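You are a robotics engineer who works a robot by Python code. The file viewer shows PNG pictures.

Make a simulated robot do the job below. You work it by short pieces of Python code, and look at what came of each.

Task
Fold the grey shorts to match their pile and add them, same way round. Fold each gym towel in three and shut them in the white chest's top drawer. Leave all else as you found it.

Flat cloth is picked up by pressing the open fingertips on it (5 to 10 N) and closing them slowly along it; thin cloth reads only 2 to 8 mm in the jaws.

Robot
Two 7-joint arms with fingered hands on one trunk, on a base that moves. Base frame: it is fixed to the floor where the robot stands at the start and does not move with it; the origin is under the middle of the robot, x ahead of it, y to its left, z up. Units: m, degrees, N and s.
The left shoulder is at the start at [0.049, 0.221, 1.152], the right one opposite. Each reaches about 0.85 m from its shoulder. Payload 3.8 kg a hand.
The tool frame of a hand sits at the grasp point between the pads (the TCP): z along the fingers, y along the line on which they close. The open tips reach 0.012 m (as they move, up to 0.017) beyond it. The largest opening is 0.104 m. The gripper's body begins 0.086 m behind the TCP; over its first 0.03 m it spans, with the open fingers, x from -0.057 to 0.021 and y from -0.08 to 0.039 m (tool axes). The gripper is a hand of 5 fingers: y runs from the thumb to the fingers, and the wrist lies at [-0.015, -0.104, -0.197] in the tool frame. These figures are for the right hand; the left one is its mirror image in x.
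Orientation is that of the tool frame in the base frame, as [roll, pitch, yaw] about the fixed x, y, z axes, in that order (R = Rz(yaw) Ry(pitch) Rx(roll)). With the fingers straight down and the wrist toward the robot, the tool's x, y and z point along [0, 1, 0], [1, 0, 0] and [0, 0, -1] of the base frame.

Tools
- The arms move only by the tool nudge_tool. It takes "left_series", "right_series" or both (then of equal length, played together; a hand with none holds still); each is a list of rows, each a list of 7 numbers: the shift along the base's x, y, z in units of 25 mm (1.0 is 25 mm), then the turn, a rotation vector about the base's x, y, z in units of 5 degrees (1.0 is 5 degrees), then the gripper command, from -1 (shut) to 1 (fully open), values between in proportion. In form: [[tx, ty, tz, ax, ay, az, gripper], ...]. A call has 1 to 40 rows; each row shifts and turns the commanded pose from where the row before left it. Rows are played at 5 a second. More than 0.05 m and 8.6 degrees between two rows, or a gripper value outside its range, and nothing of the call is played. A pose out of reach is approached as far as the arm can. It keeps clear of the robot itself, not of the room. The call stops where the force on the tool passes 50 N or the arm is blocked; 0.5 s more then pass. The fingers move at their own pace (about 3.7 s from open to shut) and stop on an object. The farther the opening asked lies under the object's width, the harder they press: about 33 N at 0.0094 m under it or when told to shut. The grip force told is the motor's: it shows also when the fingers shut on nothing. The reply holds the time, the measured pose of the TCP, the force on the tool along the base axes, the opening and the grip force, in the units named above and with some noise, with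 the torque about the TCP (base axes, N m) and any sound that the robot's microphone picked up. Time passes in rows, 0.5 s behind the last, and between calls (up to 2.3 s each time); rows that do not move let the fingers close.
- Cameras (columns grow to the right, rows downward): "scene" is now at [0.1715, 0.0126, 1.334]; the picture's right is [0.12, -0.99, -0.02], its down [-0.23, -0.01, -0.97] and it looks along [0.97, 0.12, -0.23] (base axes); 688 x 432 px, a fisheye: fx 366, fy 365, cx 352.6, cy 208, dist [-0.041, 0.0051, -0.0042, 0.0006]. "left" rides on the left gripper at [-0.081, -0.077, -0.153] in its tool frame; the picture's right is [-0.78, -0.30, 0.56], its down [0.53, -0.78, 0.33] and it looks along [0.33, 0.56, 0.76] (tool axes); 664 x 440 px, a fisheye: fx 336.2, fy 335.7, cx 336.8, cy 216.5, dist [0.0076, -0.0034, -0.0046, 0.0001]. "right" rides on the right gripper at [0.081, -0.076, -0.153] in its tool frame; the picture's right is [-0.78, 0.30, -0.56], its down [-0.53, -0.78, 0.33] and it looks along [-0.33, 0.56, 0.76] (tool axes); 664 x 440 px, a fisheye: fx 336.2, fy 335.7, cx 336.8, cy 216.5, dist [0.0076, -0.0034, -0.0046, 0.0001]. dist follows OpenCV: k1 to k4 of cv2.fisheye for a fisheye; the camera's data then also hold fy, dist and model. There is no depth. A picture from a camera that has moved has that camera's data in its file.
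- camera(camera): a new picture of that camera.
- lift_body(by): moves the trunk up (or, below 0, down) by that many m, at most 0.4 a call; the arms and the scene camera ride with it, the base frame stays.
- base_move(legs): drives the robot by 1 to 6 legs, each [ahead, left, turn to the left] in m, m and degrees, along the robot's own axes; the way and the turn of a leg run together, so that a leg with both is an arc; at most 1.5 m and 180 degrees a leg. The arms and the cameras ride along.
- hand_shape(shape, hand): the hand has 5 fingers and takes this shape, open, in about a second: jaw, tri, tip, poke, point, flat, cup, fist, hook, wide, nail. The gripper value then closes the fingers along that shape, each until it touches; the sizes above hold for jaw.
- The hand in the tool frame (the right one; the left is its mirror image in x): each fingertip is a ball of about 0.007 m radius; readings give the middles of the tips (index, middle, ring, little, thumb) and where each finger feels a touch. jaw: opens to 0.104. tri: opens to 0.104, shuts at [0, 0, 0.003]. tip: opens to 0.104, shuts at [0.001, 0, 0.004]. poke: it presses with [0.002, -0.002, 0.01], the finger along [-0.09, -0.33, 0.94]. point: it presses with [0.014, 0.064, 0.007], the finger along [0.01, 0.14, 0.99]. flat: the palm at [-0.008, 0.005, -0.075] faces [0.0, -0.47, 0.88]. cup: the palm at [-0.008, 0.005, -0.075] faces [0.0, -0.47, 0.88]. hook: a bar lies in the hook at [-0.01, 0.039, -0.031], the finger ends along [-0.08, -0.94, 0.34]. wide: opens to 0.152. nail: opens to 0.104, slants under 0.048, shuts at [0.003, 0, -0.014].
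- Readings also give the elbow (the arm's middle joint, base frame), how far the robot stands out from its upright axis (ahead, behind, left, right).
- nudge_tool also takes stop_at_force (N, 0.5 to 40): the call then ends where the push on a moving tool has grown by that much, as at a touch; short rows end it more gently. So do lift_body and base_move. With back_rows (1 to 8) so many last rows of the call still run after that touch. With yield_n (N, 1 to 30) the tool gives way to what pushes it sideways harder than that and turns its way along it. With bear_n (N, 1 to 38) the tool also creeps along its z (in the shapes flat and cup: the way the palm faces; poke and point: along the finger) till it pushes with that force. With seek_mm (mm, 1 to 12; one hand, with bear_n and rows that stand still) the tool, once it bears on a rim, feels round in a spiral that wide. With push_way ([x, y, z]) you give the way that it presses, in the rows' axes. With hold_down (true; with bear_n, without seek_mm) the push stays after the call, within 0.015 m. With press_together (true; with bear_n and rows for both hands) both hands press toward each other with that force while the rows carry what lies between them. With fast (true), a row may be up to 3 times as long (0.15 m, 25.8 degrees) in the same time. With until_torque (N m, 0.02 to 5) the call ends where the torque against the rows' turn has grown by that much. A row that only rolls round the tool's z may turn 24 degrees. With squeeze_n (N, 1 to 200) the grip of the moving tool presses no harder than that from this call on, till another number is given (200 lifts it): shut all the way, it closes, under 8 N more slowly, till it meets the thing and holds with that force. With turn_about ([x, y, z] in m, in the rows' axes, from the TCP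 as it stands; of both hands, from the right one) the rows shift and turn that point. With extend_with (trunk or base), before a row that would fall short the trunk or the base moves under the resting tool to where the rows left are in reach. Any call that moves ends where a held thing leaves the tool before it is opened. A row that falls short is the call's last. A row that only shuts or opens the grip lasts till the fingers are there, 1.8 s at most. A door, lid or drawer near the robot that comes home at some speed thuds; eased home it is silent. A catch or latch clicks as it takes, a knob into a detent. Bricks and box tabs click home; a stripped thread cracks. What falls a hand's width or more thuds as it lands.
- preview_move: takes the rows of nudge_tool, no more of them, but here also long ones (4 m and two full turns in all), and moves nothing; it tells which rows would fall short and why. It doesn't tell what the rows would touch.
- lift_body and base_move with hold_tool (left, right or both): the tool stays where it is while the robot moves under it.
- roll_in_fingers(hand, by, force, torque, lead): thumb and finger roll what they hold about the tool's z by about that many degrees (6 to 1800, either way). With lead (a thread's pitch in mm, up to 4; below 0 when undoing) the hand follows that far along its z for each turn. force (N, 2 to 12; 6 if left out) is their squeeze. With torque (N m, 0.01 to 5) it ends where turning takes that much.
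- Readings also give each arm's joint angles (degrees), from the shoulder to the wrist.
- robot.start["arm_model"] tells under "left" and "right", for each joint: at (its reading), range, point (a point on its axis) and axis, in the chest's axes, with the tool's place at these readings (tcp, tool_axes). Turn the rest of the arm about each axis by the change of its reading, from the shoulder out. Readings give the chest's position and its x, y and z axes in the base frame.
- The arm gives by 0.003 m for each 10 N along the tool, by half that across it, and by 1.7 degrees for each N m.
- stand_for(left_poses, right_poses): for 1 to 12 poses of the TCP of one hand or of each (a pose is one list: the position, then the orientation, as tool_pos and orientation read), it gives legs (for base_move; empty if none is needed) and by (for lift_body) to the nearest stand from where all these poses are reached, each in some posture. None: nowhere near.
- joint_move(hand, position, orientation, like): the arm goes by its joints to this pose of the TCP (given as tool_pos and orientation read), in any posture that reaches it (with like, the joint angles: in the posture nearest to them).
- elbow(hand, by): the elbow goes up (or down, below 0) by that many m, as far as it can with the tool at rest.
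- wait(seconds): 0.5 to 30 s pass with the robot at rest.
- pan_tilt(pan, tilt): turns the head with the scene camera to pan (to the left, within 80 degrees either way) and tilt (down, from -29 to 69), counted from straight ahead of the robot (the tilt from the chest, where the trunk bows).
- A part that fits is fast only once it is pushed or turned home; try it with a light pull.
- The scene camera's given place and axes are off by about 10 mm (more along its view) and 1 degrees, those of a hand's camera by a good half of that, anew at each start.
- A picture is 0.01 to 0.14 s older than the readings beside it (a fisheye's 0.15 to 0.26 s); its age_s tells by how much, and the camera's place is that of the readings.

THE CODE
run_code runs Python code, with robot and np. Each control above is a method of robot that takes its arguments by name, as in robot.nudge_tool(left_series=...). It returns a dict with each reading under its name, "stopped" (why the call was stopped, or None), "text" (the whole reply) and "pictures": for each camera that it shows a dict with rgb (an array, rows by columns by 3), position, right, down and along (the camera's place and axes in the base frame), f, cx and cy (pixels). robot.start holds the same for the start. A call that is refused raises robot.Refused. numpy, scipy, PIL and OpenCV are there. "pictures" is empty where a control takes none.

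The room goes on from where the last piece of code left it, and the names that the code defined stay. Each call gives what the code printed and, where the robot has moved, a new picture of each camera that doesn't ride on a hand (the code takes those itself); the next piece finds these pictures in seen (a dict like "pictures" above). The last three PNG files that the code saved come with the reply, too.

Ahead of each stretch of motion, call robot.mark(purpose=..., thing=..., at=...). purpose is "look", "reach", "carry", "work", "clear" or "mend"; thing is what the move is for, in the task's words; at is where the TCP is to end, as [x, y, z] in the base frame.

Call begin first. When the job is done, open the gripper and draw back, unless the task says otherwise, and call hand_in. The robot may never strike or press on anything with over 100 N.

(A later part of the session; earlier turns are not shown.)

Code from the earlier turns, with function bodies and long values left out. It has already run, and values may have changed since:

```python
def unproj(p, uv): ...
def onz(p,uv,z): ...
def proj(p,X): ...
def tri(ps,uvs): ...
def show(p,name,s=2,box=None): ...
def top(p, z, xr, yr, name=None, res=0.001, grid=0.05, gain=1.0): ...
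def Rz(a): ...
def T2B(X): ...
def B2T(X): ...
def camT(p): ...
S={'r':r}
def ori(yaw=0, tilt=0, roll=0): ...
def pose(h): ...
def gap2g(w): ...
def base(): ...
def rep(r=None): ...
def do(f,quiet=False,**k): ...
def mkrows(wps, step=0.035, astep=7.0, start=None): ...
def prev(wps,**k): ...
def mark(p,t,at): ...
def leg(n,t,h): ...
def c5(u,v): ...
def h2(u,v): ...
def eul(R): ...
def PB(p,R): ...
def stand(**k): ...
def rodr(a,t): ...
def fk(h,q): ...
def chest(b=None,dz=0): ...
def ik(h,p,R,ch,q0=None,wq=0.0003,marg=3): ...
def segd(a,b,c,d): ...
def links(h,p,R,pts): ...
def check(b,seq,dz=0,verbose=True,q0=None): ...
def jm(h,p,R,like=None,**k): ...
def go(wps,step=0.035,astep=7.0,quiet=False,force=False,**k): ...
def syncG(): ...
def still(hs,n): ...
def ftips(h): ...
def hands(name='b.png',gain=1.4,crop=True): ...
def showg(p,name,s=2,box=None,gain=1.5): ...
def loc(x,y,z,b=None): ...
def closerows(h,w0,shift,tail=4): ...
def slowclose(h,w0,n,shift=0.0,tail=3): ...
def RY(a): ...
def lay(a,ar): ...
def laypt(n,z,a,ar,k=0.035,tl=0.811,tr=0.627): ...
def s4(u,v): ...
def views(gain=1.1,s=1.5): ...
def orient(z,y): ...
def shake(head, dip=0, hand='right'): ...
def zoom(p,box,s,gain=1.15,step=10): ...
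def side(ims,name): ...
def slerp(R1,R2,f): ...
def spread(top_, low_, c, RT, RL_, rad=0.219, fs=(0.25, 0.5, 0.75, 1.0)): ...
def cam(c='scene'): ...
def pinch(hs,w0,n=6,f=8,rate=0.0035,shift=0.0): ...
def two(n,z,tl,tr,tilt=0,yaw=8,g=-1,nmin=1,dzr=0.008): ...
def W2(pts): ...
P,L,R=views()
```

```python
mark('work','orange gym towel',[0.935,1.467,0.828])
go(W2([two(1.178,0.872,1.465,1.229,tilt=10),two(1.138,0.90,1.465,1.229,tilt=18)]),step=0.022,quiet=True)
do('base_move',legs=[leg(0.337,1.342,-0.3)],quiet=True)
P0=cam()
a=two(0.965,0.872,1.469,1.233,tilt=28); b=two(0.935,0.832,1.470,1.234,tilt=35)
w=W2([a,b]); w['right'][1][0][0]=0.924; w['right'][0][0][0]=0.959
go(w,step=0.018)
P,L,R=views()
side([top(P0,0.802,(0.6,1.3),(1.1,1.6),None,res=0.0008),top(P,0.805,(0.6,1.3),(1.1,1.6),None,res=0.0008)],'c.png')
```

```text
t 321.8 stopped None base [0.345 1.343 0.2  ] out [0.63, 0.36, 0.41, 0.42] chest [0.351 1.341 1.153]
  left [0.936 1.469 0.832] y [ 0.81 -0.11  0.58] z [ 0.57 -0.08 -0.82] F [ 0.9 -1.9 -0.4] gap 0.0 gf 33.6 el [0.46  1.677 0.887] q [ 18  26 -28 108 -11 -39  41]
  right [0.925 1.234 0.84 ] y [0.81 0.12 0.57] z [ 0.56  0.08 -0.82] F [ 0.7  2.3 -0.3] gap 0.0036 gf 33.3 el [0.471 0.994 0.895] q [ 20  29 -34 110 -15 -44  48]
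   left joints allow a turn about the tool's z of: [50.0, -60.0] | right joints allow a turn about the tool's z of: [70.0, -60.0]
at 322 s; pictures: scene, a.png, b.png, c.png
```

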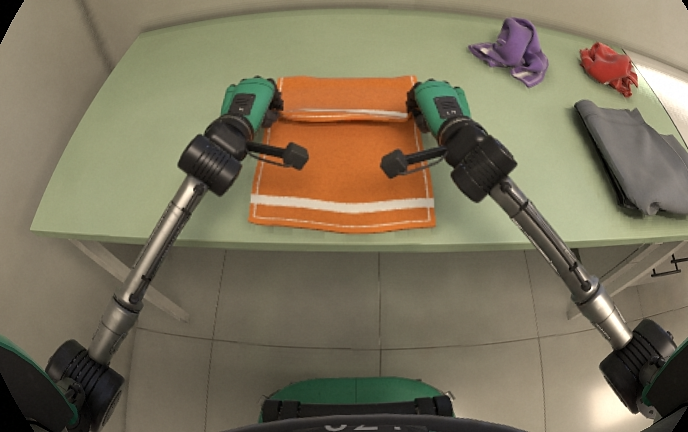

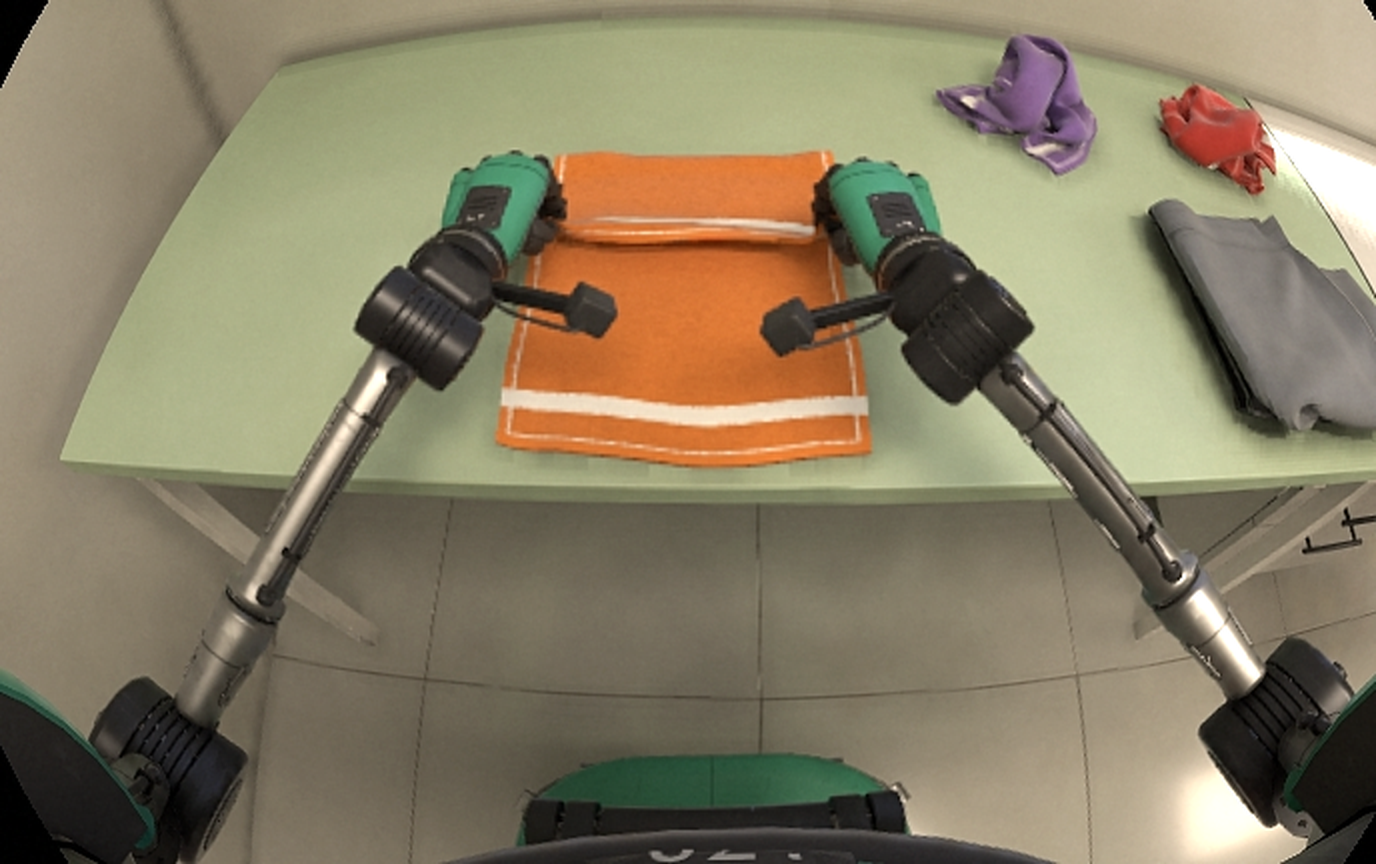

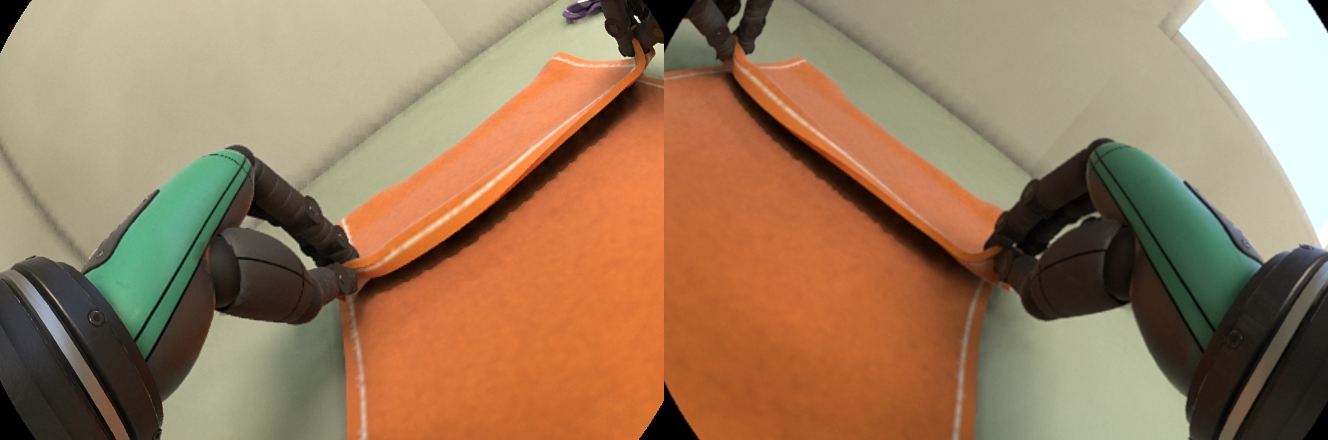

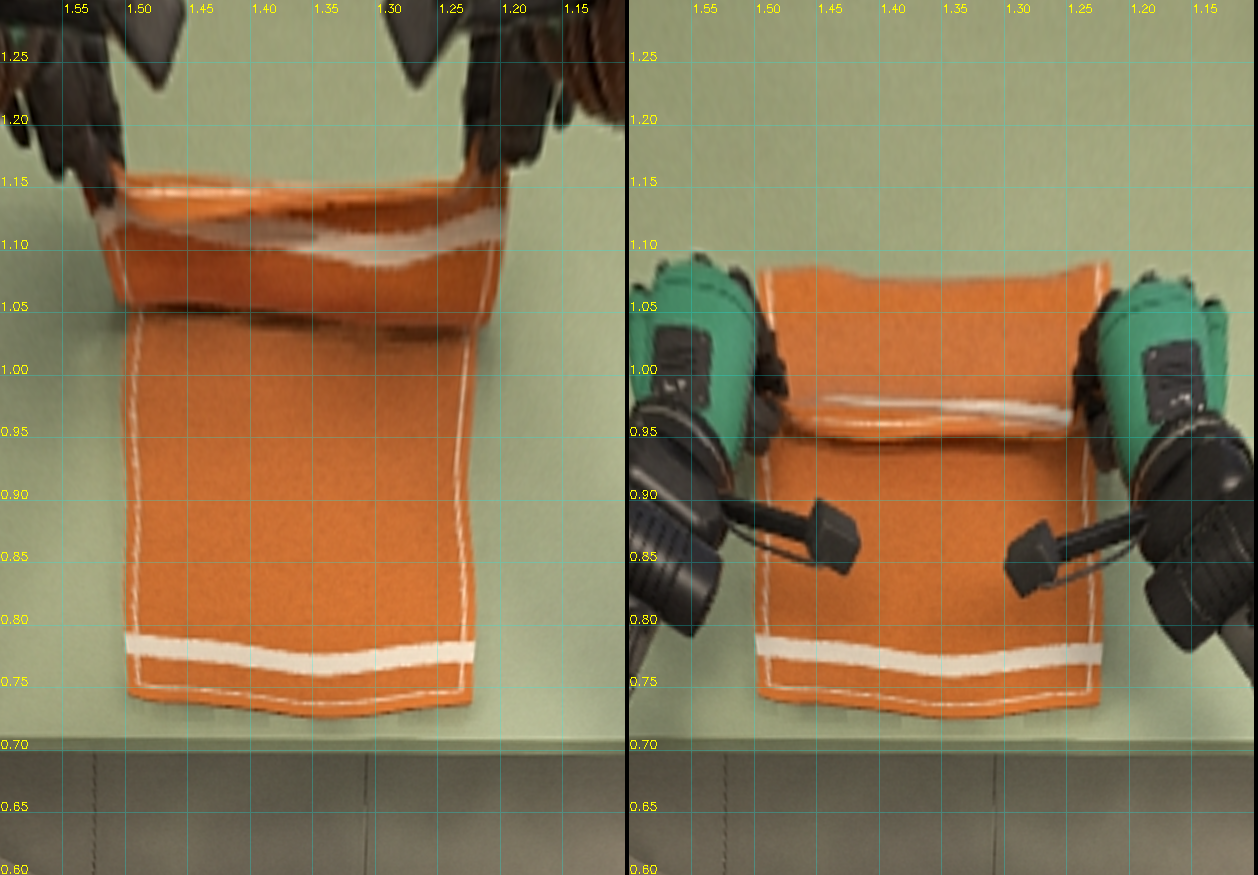

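```python
w=W2([two(0.920,0.827,1.470,1.236,tilt=35)]); w['right'][0][0][0]=0.909
go(w,step=0.01,quiet=True)
mark('clear','orange gym towel',[0.80,1.47,0.86])
g=gap2g(0.03)
w=W2([two(0.920,0.830,1.470,1.236,tilt=35,g=g,nmin=5),two(0.885,0.833,1.470,1.236,tilt=33,g=g,nmin=3),two(0.83,0.865,1.472,1.24,tilt=20,g=gap2g(0.046)),two(0.765,0.85,1.474,1.246,tilt=9,g=gap2g(0.046))])
w['right'][0][0][0]=0.909; w['right'][1][0][0]=0.877
go(w,step=0.025)
P,L,R=views()
top(P,0.805,(0.6,1.2),(1.1,1.6),'c.png',res=0.0007)
```

```text
t 326.7 stopped None base [0.345 1.343 0.2  ] out [0.49, 0.36, 0.45, 0.44] chest [0.351 1.341 1.153]
  left [0.765 1.475 0.85 ] y [ 0.98 -0.14  0.16] z [ 0.16 -0.03 -0.99] F [ 0.2 -0.  -0.4] gap 0.0449 gf 0.0 el [0.419 1.726 0.906] q [  9  36 -26 138   9 -79  36]
  right [0.765 1.246 0.858] y [0.98 0.13 0.15] z [ 0.15  0.03 -0.99] F [ 0.1  0.2 -0.3] gap 0.0442 gf 0.0 el [0.452 0.973 0.901] q [ 16  34 -35 137   5 -85  41]
   left joints allow a turn about the tool's z of: [240.0, -80.0] | right joints allow a turn about the tool's z of: [70.0, -250.0]
at 327 s; pictures: scene, a.png, b.png, c.png
```

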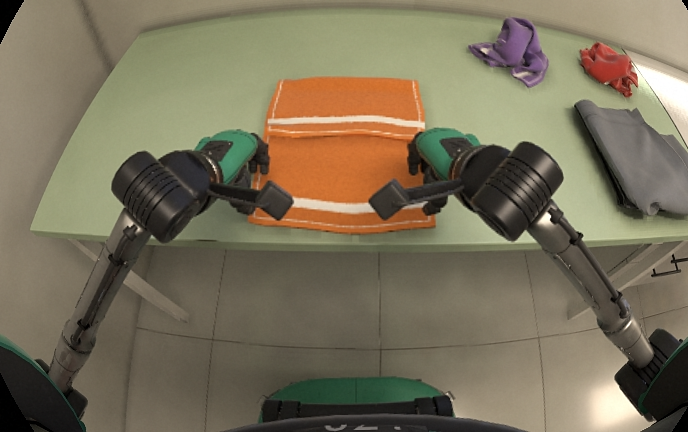

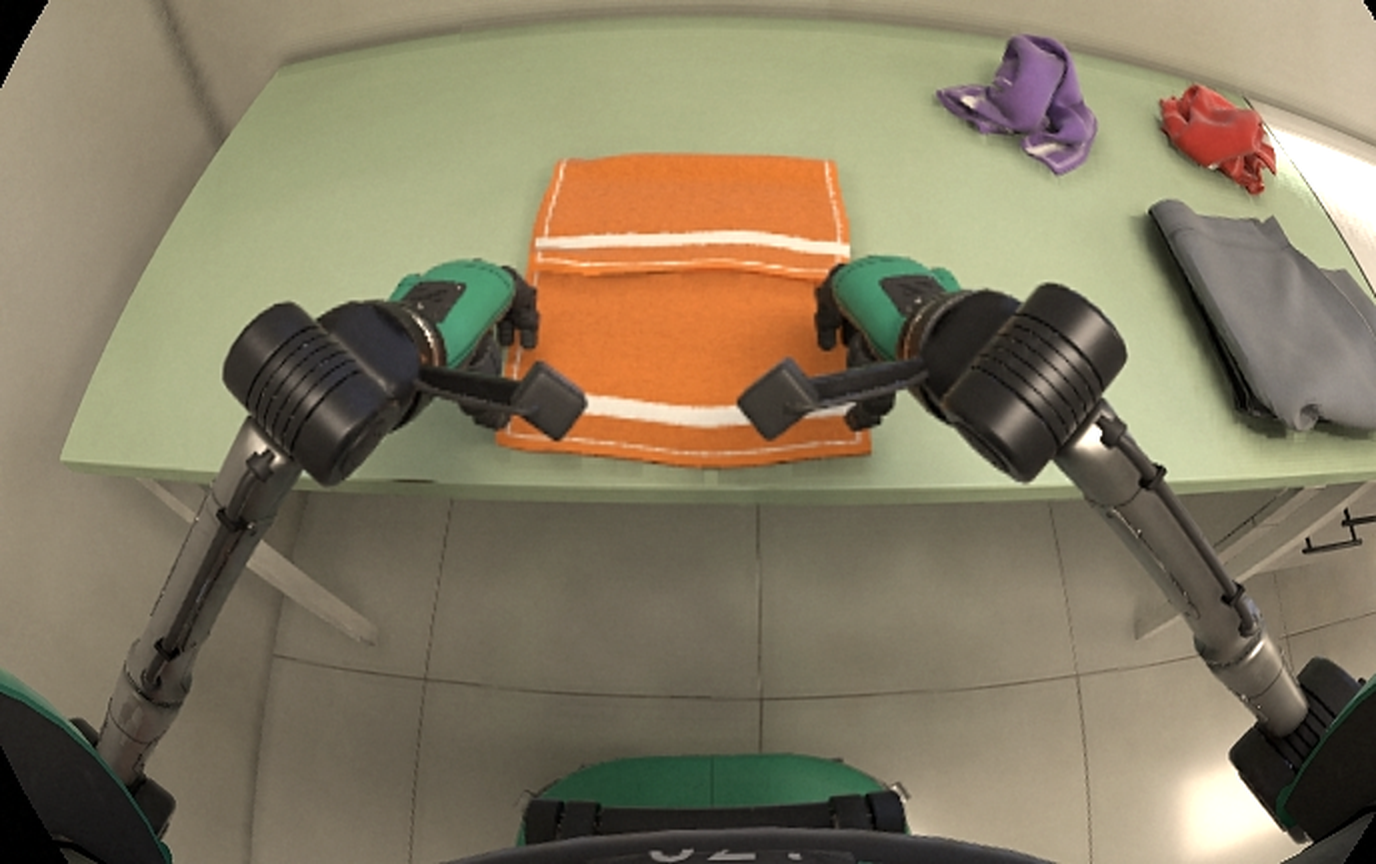

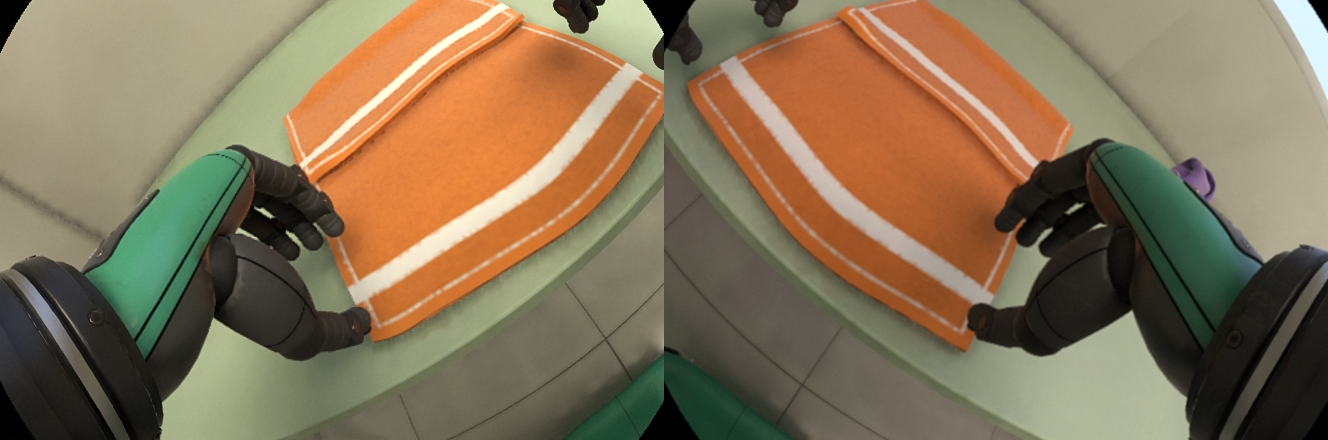

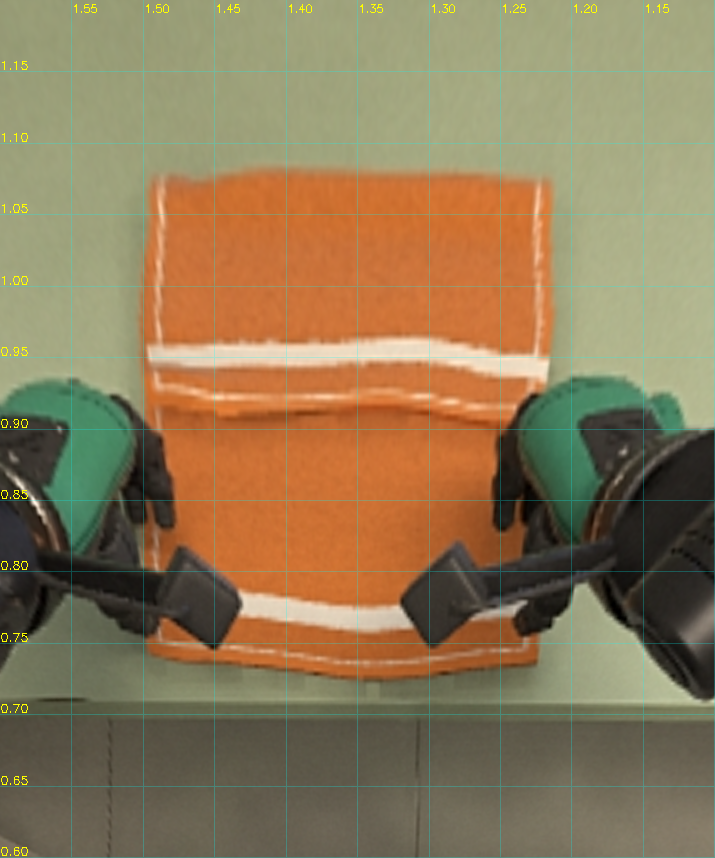

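```python
print('L corner',onz(L,[(374,342),(318,184),(284,120)],0.802))
print('R corner',onz(R,[(966-664,351),(1072-664,126)],0.811))
side([top(L,0.802,(0.68,0.96),(1.36,1.56),None,res=0.0004,grid=0.02),top(R,0.812,(0.68,0.96),(1.16,1.36),None,res=0.0004,grid=0.02)],'a.png')
print(ftips('left'),ftips('right'))
```

```text
L corner [[0.742 1.49  0.802]
 [0.905 1.478 0.802]
 [1.063 1.481 0.802]]
R corner [[0.73  1.223 0.811]
 [1.063 1.203 0.811]]
[[0.794 1.464 0.851]
 [0.796 1.481 0.851]
 [0.8   1.498 0.854]
 [0.801 1.513 0.867]
 [0.735 1.48  0.842]] [[0.794 1.256 0.859]
 [0.796 1.239 0.859]
 [0.798 1.222 0.863]
 [0.8   1.208 0.875]
 [0.735 1.241 0.851]]
at 327 s; pictures: a.png
```

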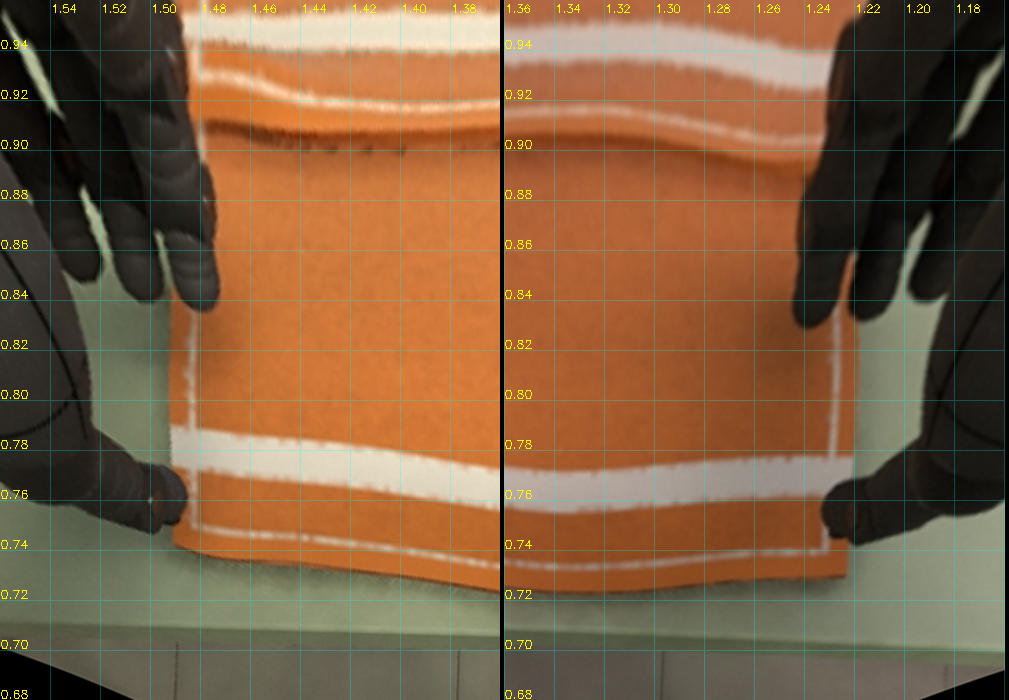

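```python
mark('reach','orange gym towel',[0.754,1.469,0.81])
g=gap2g(0.046)
go({'left':[([0.754,1.469,0.817],ori(-8,9),g)],'right':[([0.747,1.244,0.827],ori(8,9),g)]},step=0.02,quiet=True)
pinch(['left','right'],0.046,shift=0.3)
```

```text
['left_touch: [-, -, -, -, [-0.0037, -0.0335, 0.0119]]', 'right_touch: [-, -, -, -, [0.0027, -0.0337, 0.0116]]']
t 333.7 stopped None base [0.345 1.343 0.2  ] out [0.48, 0.36, 0.45, 0.44] chest [0.349 1.341 1.153]
  left [0.763 1.467 0.807] y [ 0.98 -0.13  0.16] z [ 0.16 -0.02 -0.99] F [0.7 1.1 9.1] gap 0.0069 gf 33.0 el [0.402 1.72  0.9  ] q [  5  35 -29 134   2 -72  38]
  right [0.757 1.245 0.814] y [0.98 0.14 0.17] z [ 0.17  0.02 -0.99] F [ 0.5 -1.2  8.4] gap 0.0063 gf 33.1 el [0.425 0.966 0.9  ] q [ 10  35 -37 134  -2 -76  44]
   left joints allow a turn about the tool's z of: [240.0, -90.0] | right joints allow a turn about the tool's z of: [80.0, -250.0]
left z [0.813, 0.819] y: index 0.0109 mid 0.0112 thumb -0.0041
right z [0.813, 0.819] y: index 0.0104 mid 0.0076 thumb -0.0012
at 334 s; pictures: scene, c.png
```

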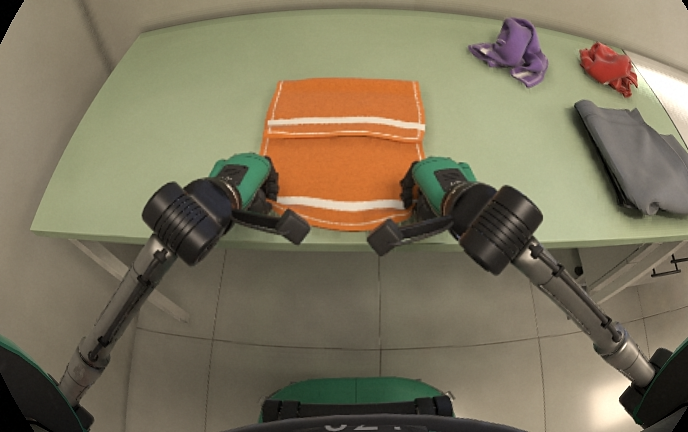

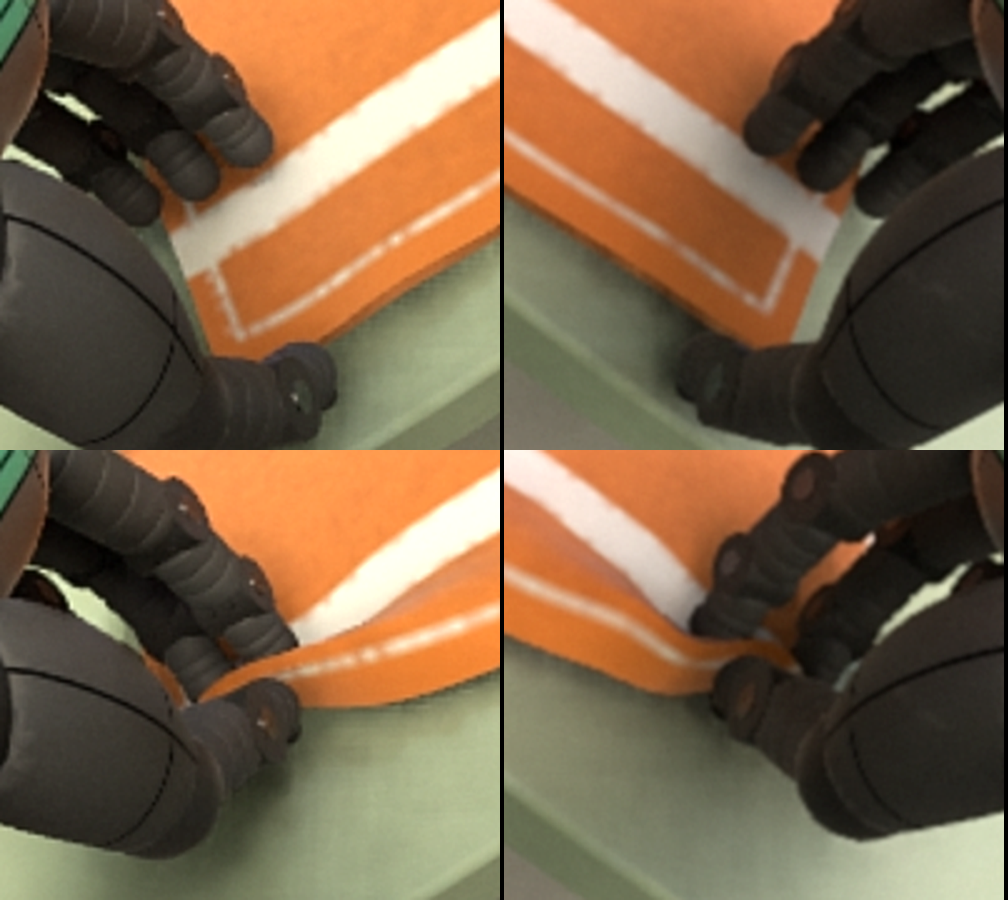

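```python
mark('work','orange gym towel',[1.04,1.458,0.835])
pts=[two(0.775,0.845,1.467,1.243,tilt=12),two(0.825,0.895,1.465,1.239,tilt=12),two(0.90,0.918,1.462,1.235,tilt=6),two(0.97,0.90,1.460,1.232,tilt=0),two(1.02,0.862,1.459,1.231,tilt=-6),two(1.042,0.833,1.459,1.231,tilt=-8)]
w=W2(pts)
for p in w['right']: p[0][0]-=0.003
go(w,step=0.022)
P,L,R=views()
top(P,0.81,(0.7,1.2),(1.1,1.6),'c.png',res=0.0007)
```

```text
t 338.4 stopped None base [0.345 1.343 0.2  ] out [0.76, 0.36, 0.34, 0.32] chest [0.351 1.341 1.153]
  left [1.041 1.459 0.828] y [ 0.98 -0.14 -0.15] z [-0.15  0.02 -0.99] F [-0.4  0.1 -0.2] gap 0.0036 gf 32.8 el [0.655 1.576 1.023] q [ 68   6 -35  44  27 -69  12]
  right [1.038 1.232 0.836] y [ 0.98  0.14 -0.15] z [-0.15 -0.02 -0.99] F [-0.1 -0.2 -0.4] gap 0.0036 gf 33.5 el [0.654 1.11  1.017] q [ 67   5 -32  48  24 -72  12]
   left joints allow a turn about the tool's z of: [30.0, -40.0] | right joints allow a turn about the tool's z of: [40.0, -30.0]
at 339 s; pictures: scene, a.png, b.png, c.png
```

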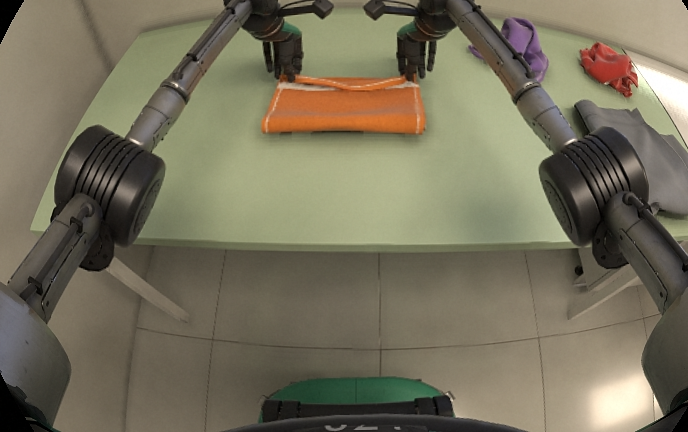

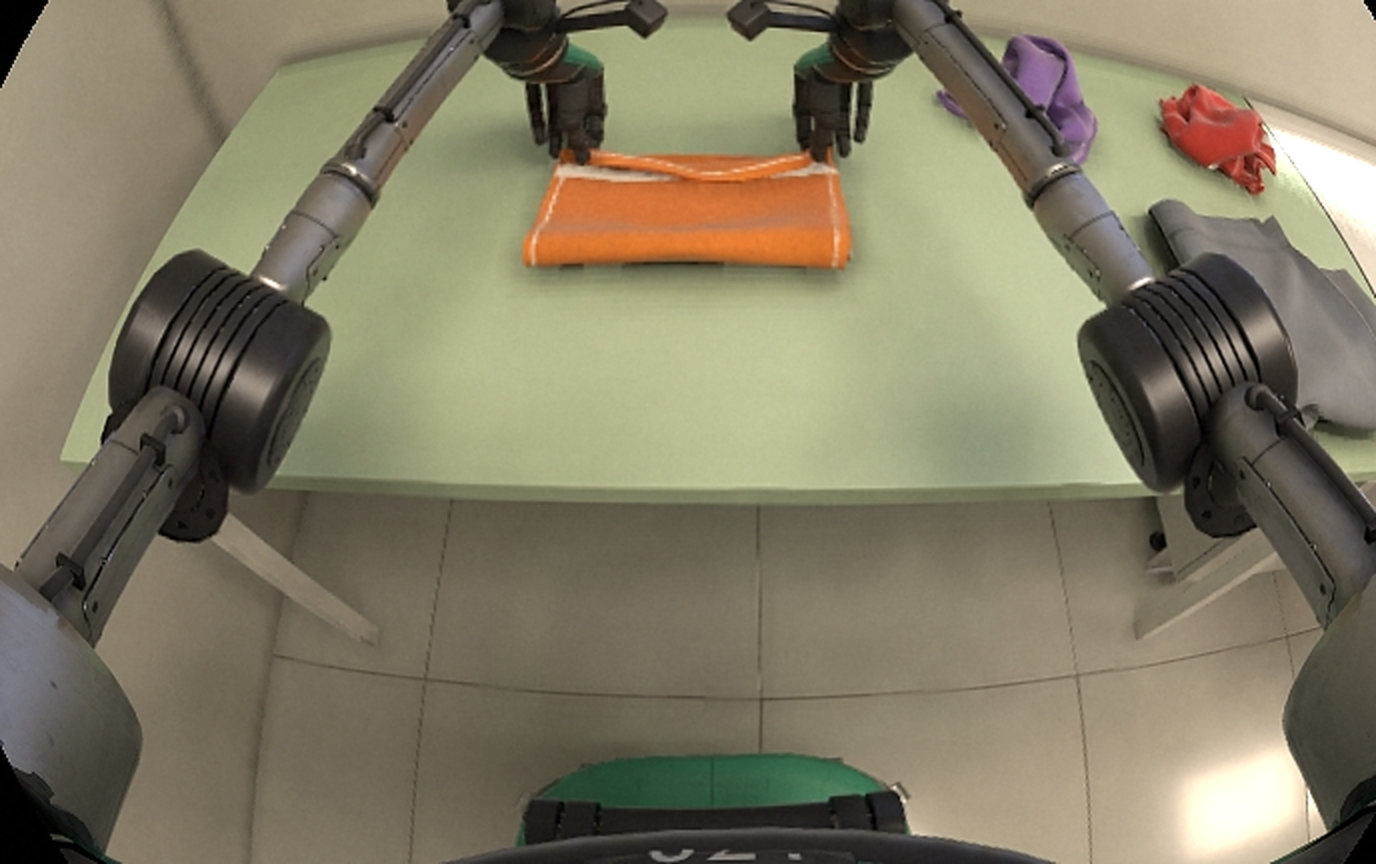

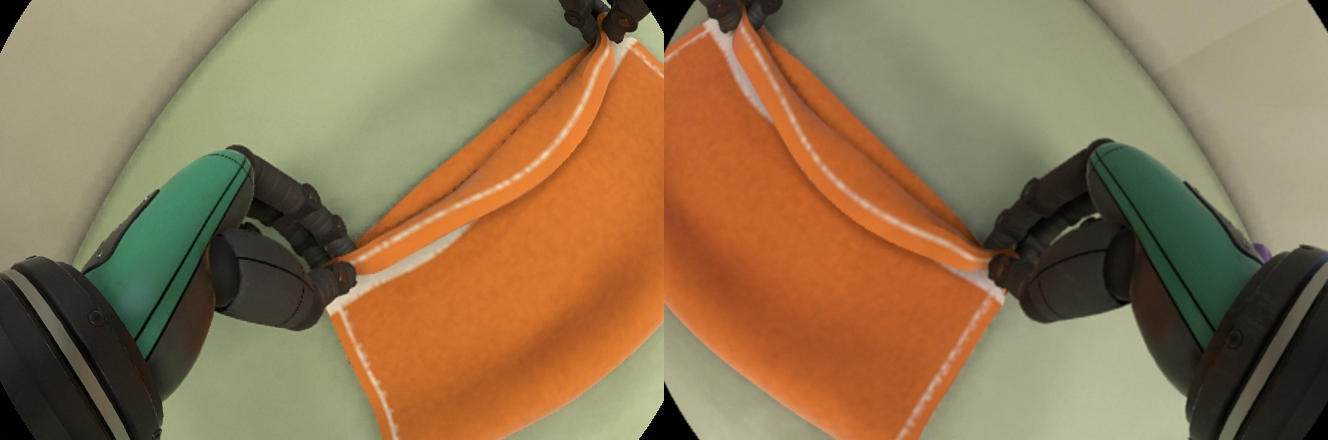

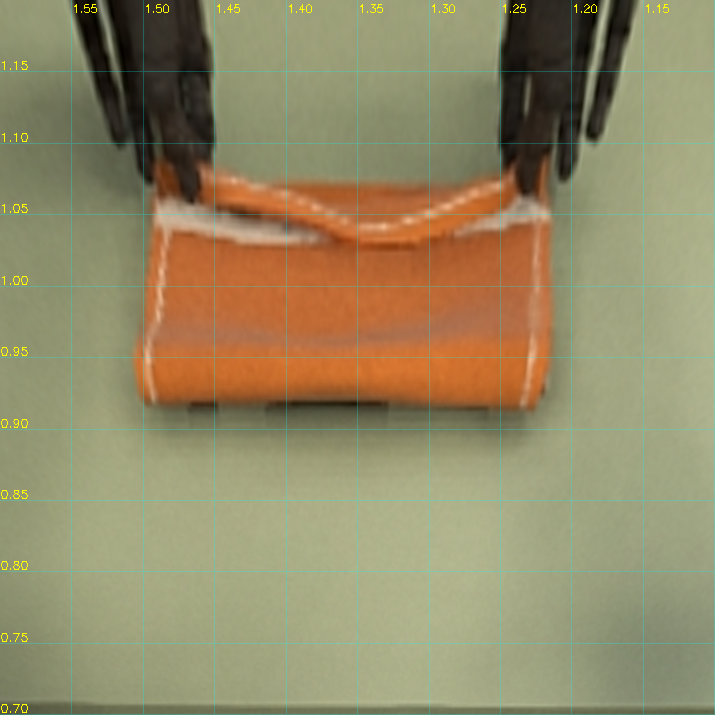

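```python
g=gap2g(0.028)
mark('clear','orange gym towel',[1.08,1.462,0.87])
w=W2([two(1.040,0.828,1.464,1.226,tilt=-6,nmin=2),two(1.050,0.828,1.463,1.227,tilt=-4,g=g,nmin=5),two(1.088,0.827,1.460,1.230,tilt=2,g=g,nmin=5),two(1.088,0.87,1.460,1.230,tilt=6,g=g,nmin=2)])
go(w,step=0.025)
P,L,R=views()
top(P,0.81,(0.7,1.2),(1.1,1.6),'c.png',res=0.0007)
```

```text
t 342.2 stopped None base [0.345 1.343 0.2  ] out [0.81, 0.36, 0.34, 0.32] chest [0.351 1.341 1.153]
  left [1.088 1.46  0.869] y [ 0.99 -0.14  0.1 ] z [ 0.1  -0.01 -0.99] F [ 0.1  0.1 -0.6] gap 0.0274 gf 0.1 el [0.653 1.585 1.019] q [ 67   8 -34  50  23 -59  14]
  right [1.088 1.229 0.878] y [0.99 0.14 0.1 ] z [ 0.1   0.01 -0.99] F [-0.2  0.2 -0.5] gap 0.0277 gf 0.1 el [0.654 1.104 1.018] q [ 67   6 -31  50  21 -60  13]
   left joints allow a turn about the tool's z of: [30.0, -50.0] | right joints allow a turn about the tool's z of: [50.0, -40.0]
at 342 s; pictures: scene, a.png, b.png, c.png
```

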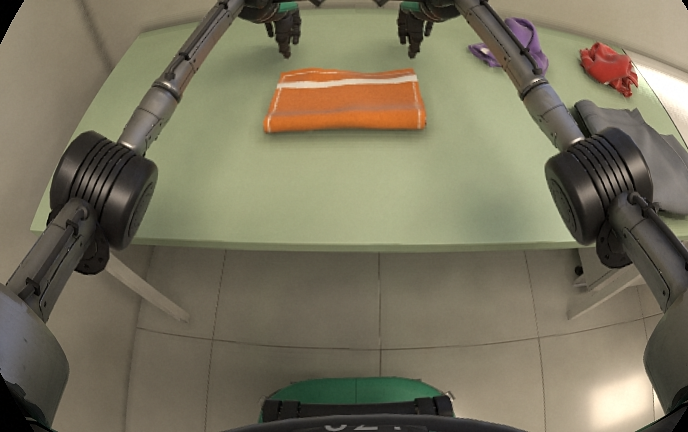

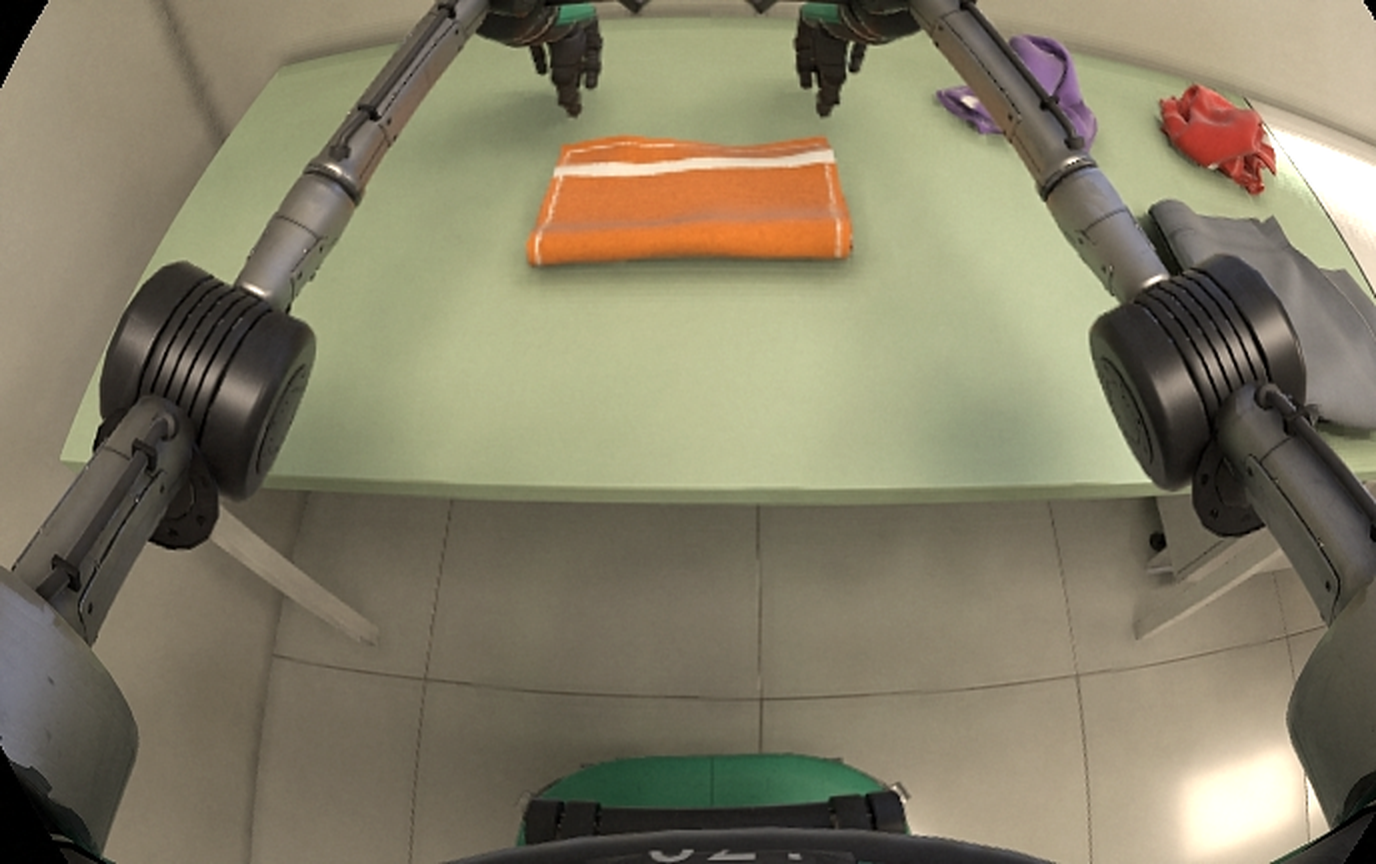

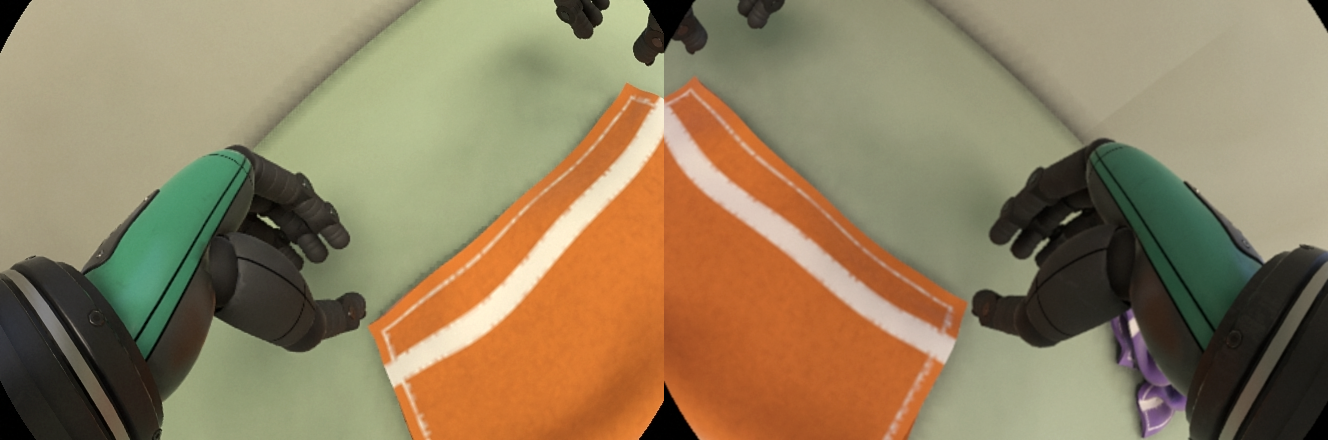

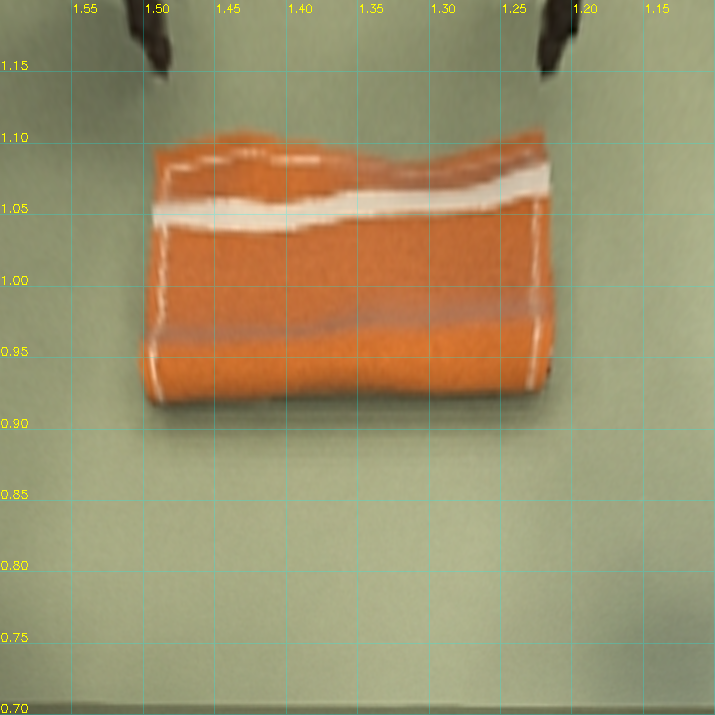

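```python
mark('reach','orange gym towel',[0.93,1.452,0.81])
g=gap2g(0.058)
go(W2([two(1.0,0.885,1.455,1.24,tilt=11,g=g),two(0.925,0.865,1.452,1.245,tilt=14,g=g)]),step=0.03)
P,L,R=views()
side([top(L,0.802,(0.86,1.12),(1.34,1.54),None,res=0.0004,grid=0.02),top(R,0.812,(0.86,1.12),(1.16,1.36),None,res=0.0004,grid=0.02)],'c.png')
```

```text
t 344.5 stopped None base [0.341 1.344 0.   ] out [0.65, 0.36, 0.41, 0.4] chest [0.351 1.341 1.153]
  left [0.925 1.451 0.866] y [ 0.96 -0.13  0.24] z [ 0.24 -0.04 -0.97] F [ 0.4 -0.5 -0.1] gap 0.0564 gf 0.2 el [0.535 1.676 0.919] q [ 35  26 -33 108  12 -70  32]
  right [0.923 1.244 0.873] y [0.96 0.13 0.24] z [ 0.24  0.04 -0.97] F [-0.1  0.3 -0.3] gap 0.0558 gf 0.0 el [0.54  1.02  0.915] q [ 35  23 -32 108  11 -73  31]
   left joints allow a turn about the tool's z of: [200.0, -110.0] | right joints allow a turn about the tool's z of: [100.0, -200.0]
at 344 s; pictures: scene, a.png, b.png, c.png
```

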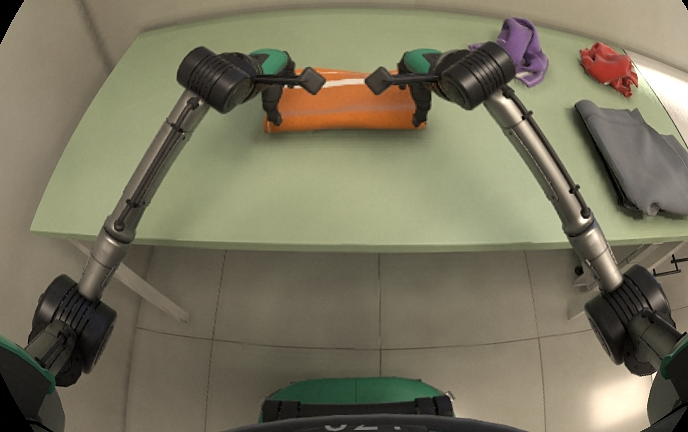

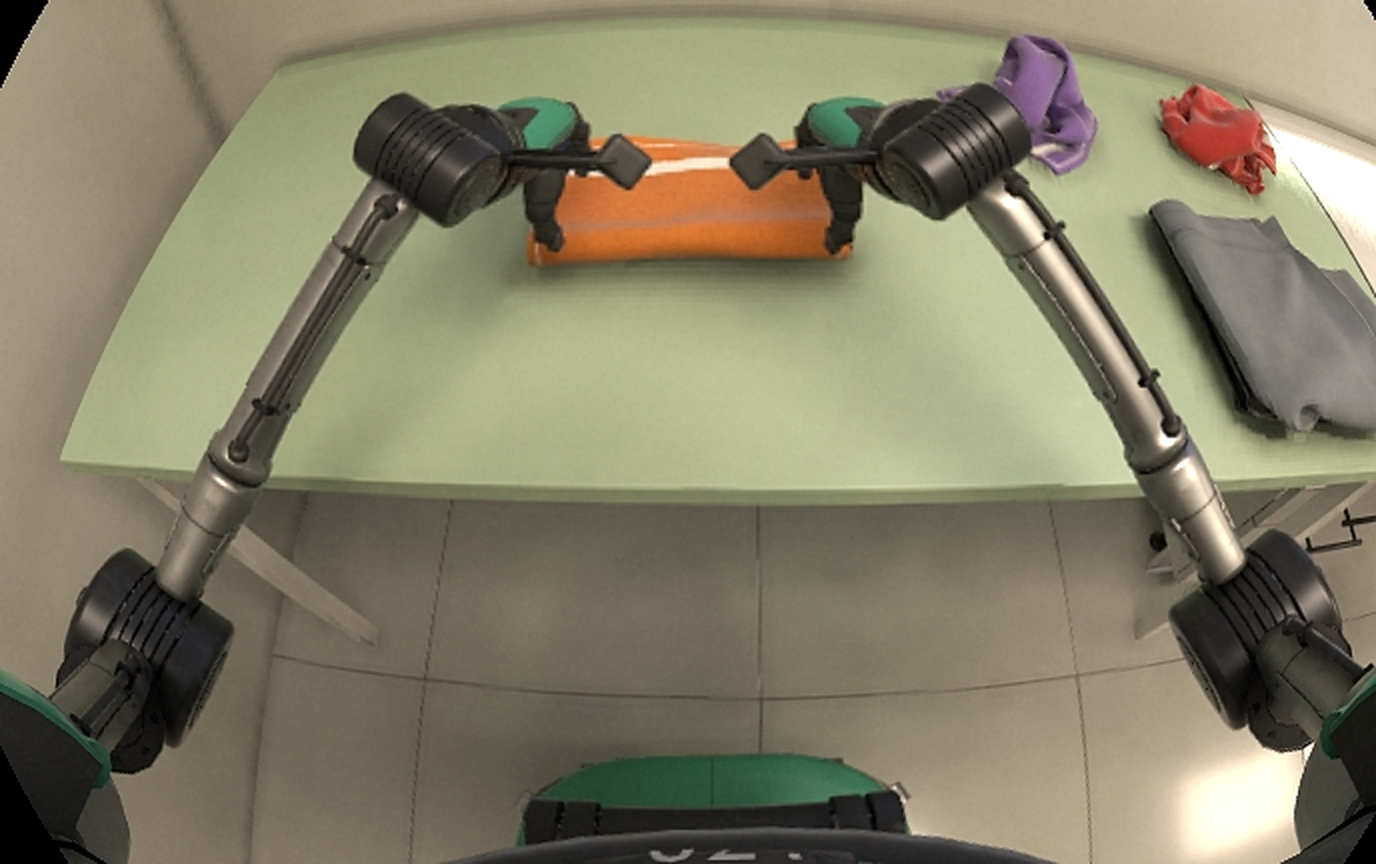

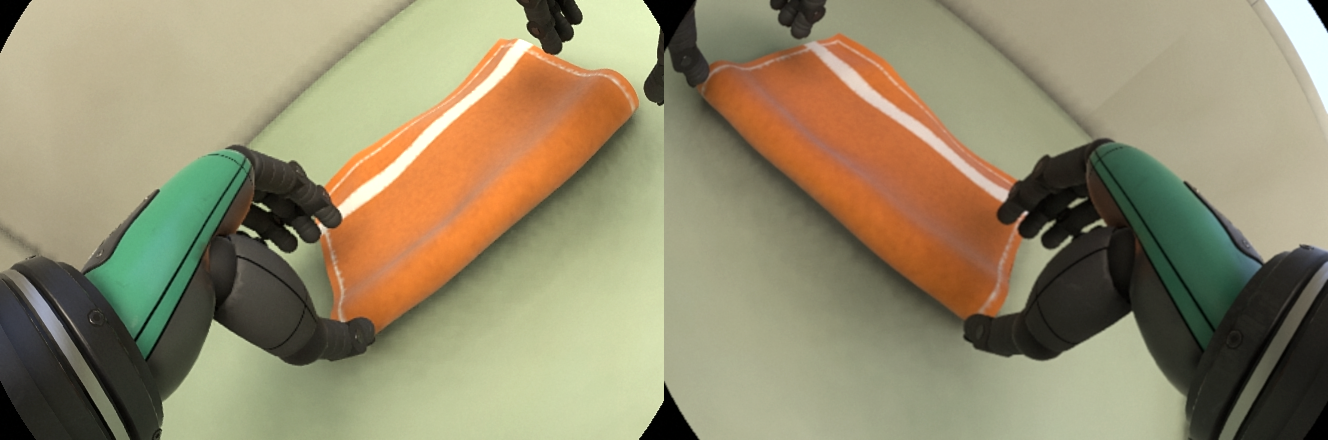

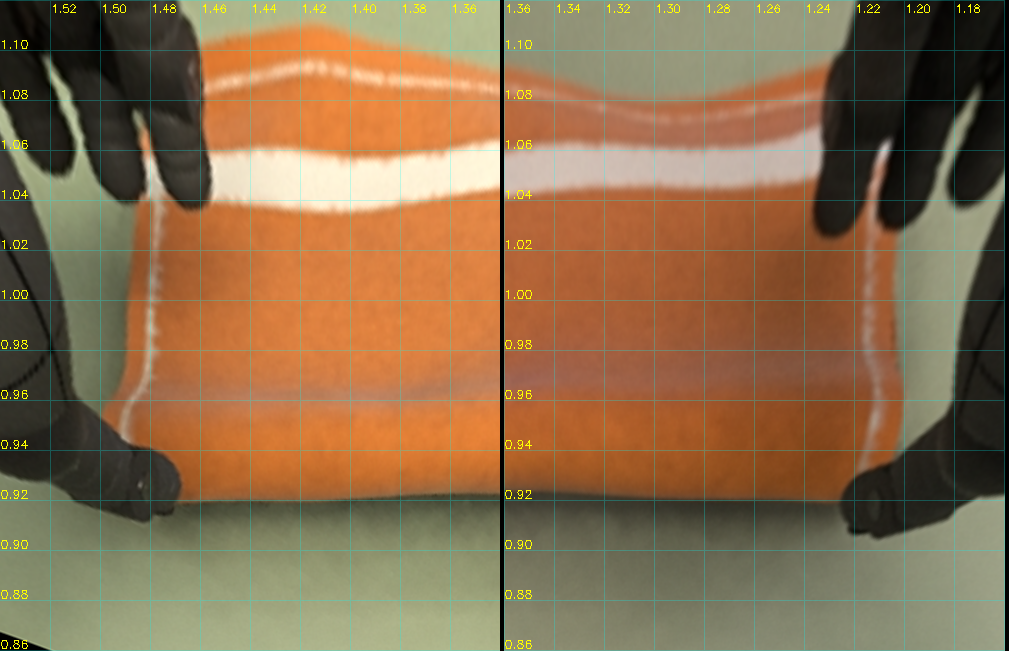

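```python
go({'left':[([0.926,1.452,0.823],ori(-8,14),None)],'right':[([0.926,1.245,0.832],ori(8,14),None)]},step=0.015,quiet=True)
pinch(['left','right'],0.058,shift=0.5)
print(S['r']['left_touch'],S['r']['right_touch'])
```

```text
['left_touch: [-, -, -, -, [-0.0016, -0.0413, 0.0122]]', 'right_touch: [-, -, -, -, [0.0029, -0.0412, 0.0106]]']
t 354.1 stopped None base [0.341 1.344 0.   ] out [0.66, 0.36, 0.4, 0.38] chest [0.348 1.341 1.153]
  left [0.943 1.45  0.809] y [ 0.96 -0.14  0.26] z [ 0.25 -0.04 -0.97] F [-0.4 -1.4  8.7] gap 0.0116 gf 33.0 el [0.528 1.665 0.91 ] q [ 33  24 -35  98   9 -60  32]
  right [0.944 1.249 0.819] y [0.96 0.14 0.25] z [ 0.25  0.03 -0.97] F [-1.6  2.7  7.8] gap 0.0145 gf 33.1 el [0.534 1.032 0.907] q [ 34  21 -34  99   7 -62  32]
   left joints allow a turn about the tool's z of: [140.0, -150.0] | right joints allow a turn about the tool's z of: [150.0, -140.0]
left z [0.815, 0.824] y: index 0.0153 mid 0.0139 thumb -0.0033
right z [0.815, 0.824] y: index 0.016 mid 0.0146 thumb -0.0035
Traceback (most recent call last):
  File "code104", line 3, in <module>
    print(S['r']['left_touch'],S['r']['right_touch'])
          ~~~~~~^^^^^^^^^^^^^^
KeyError: 'left_touch'
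at 354 s; pictures: scene, c.png
```

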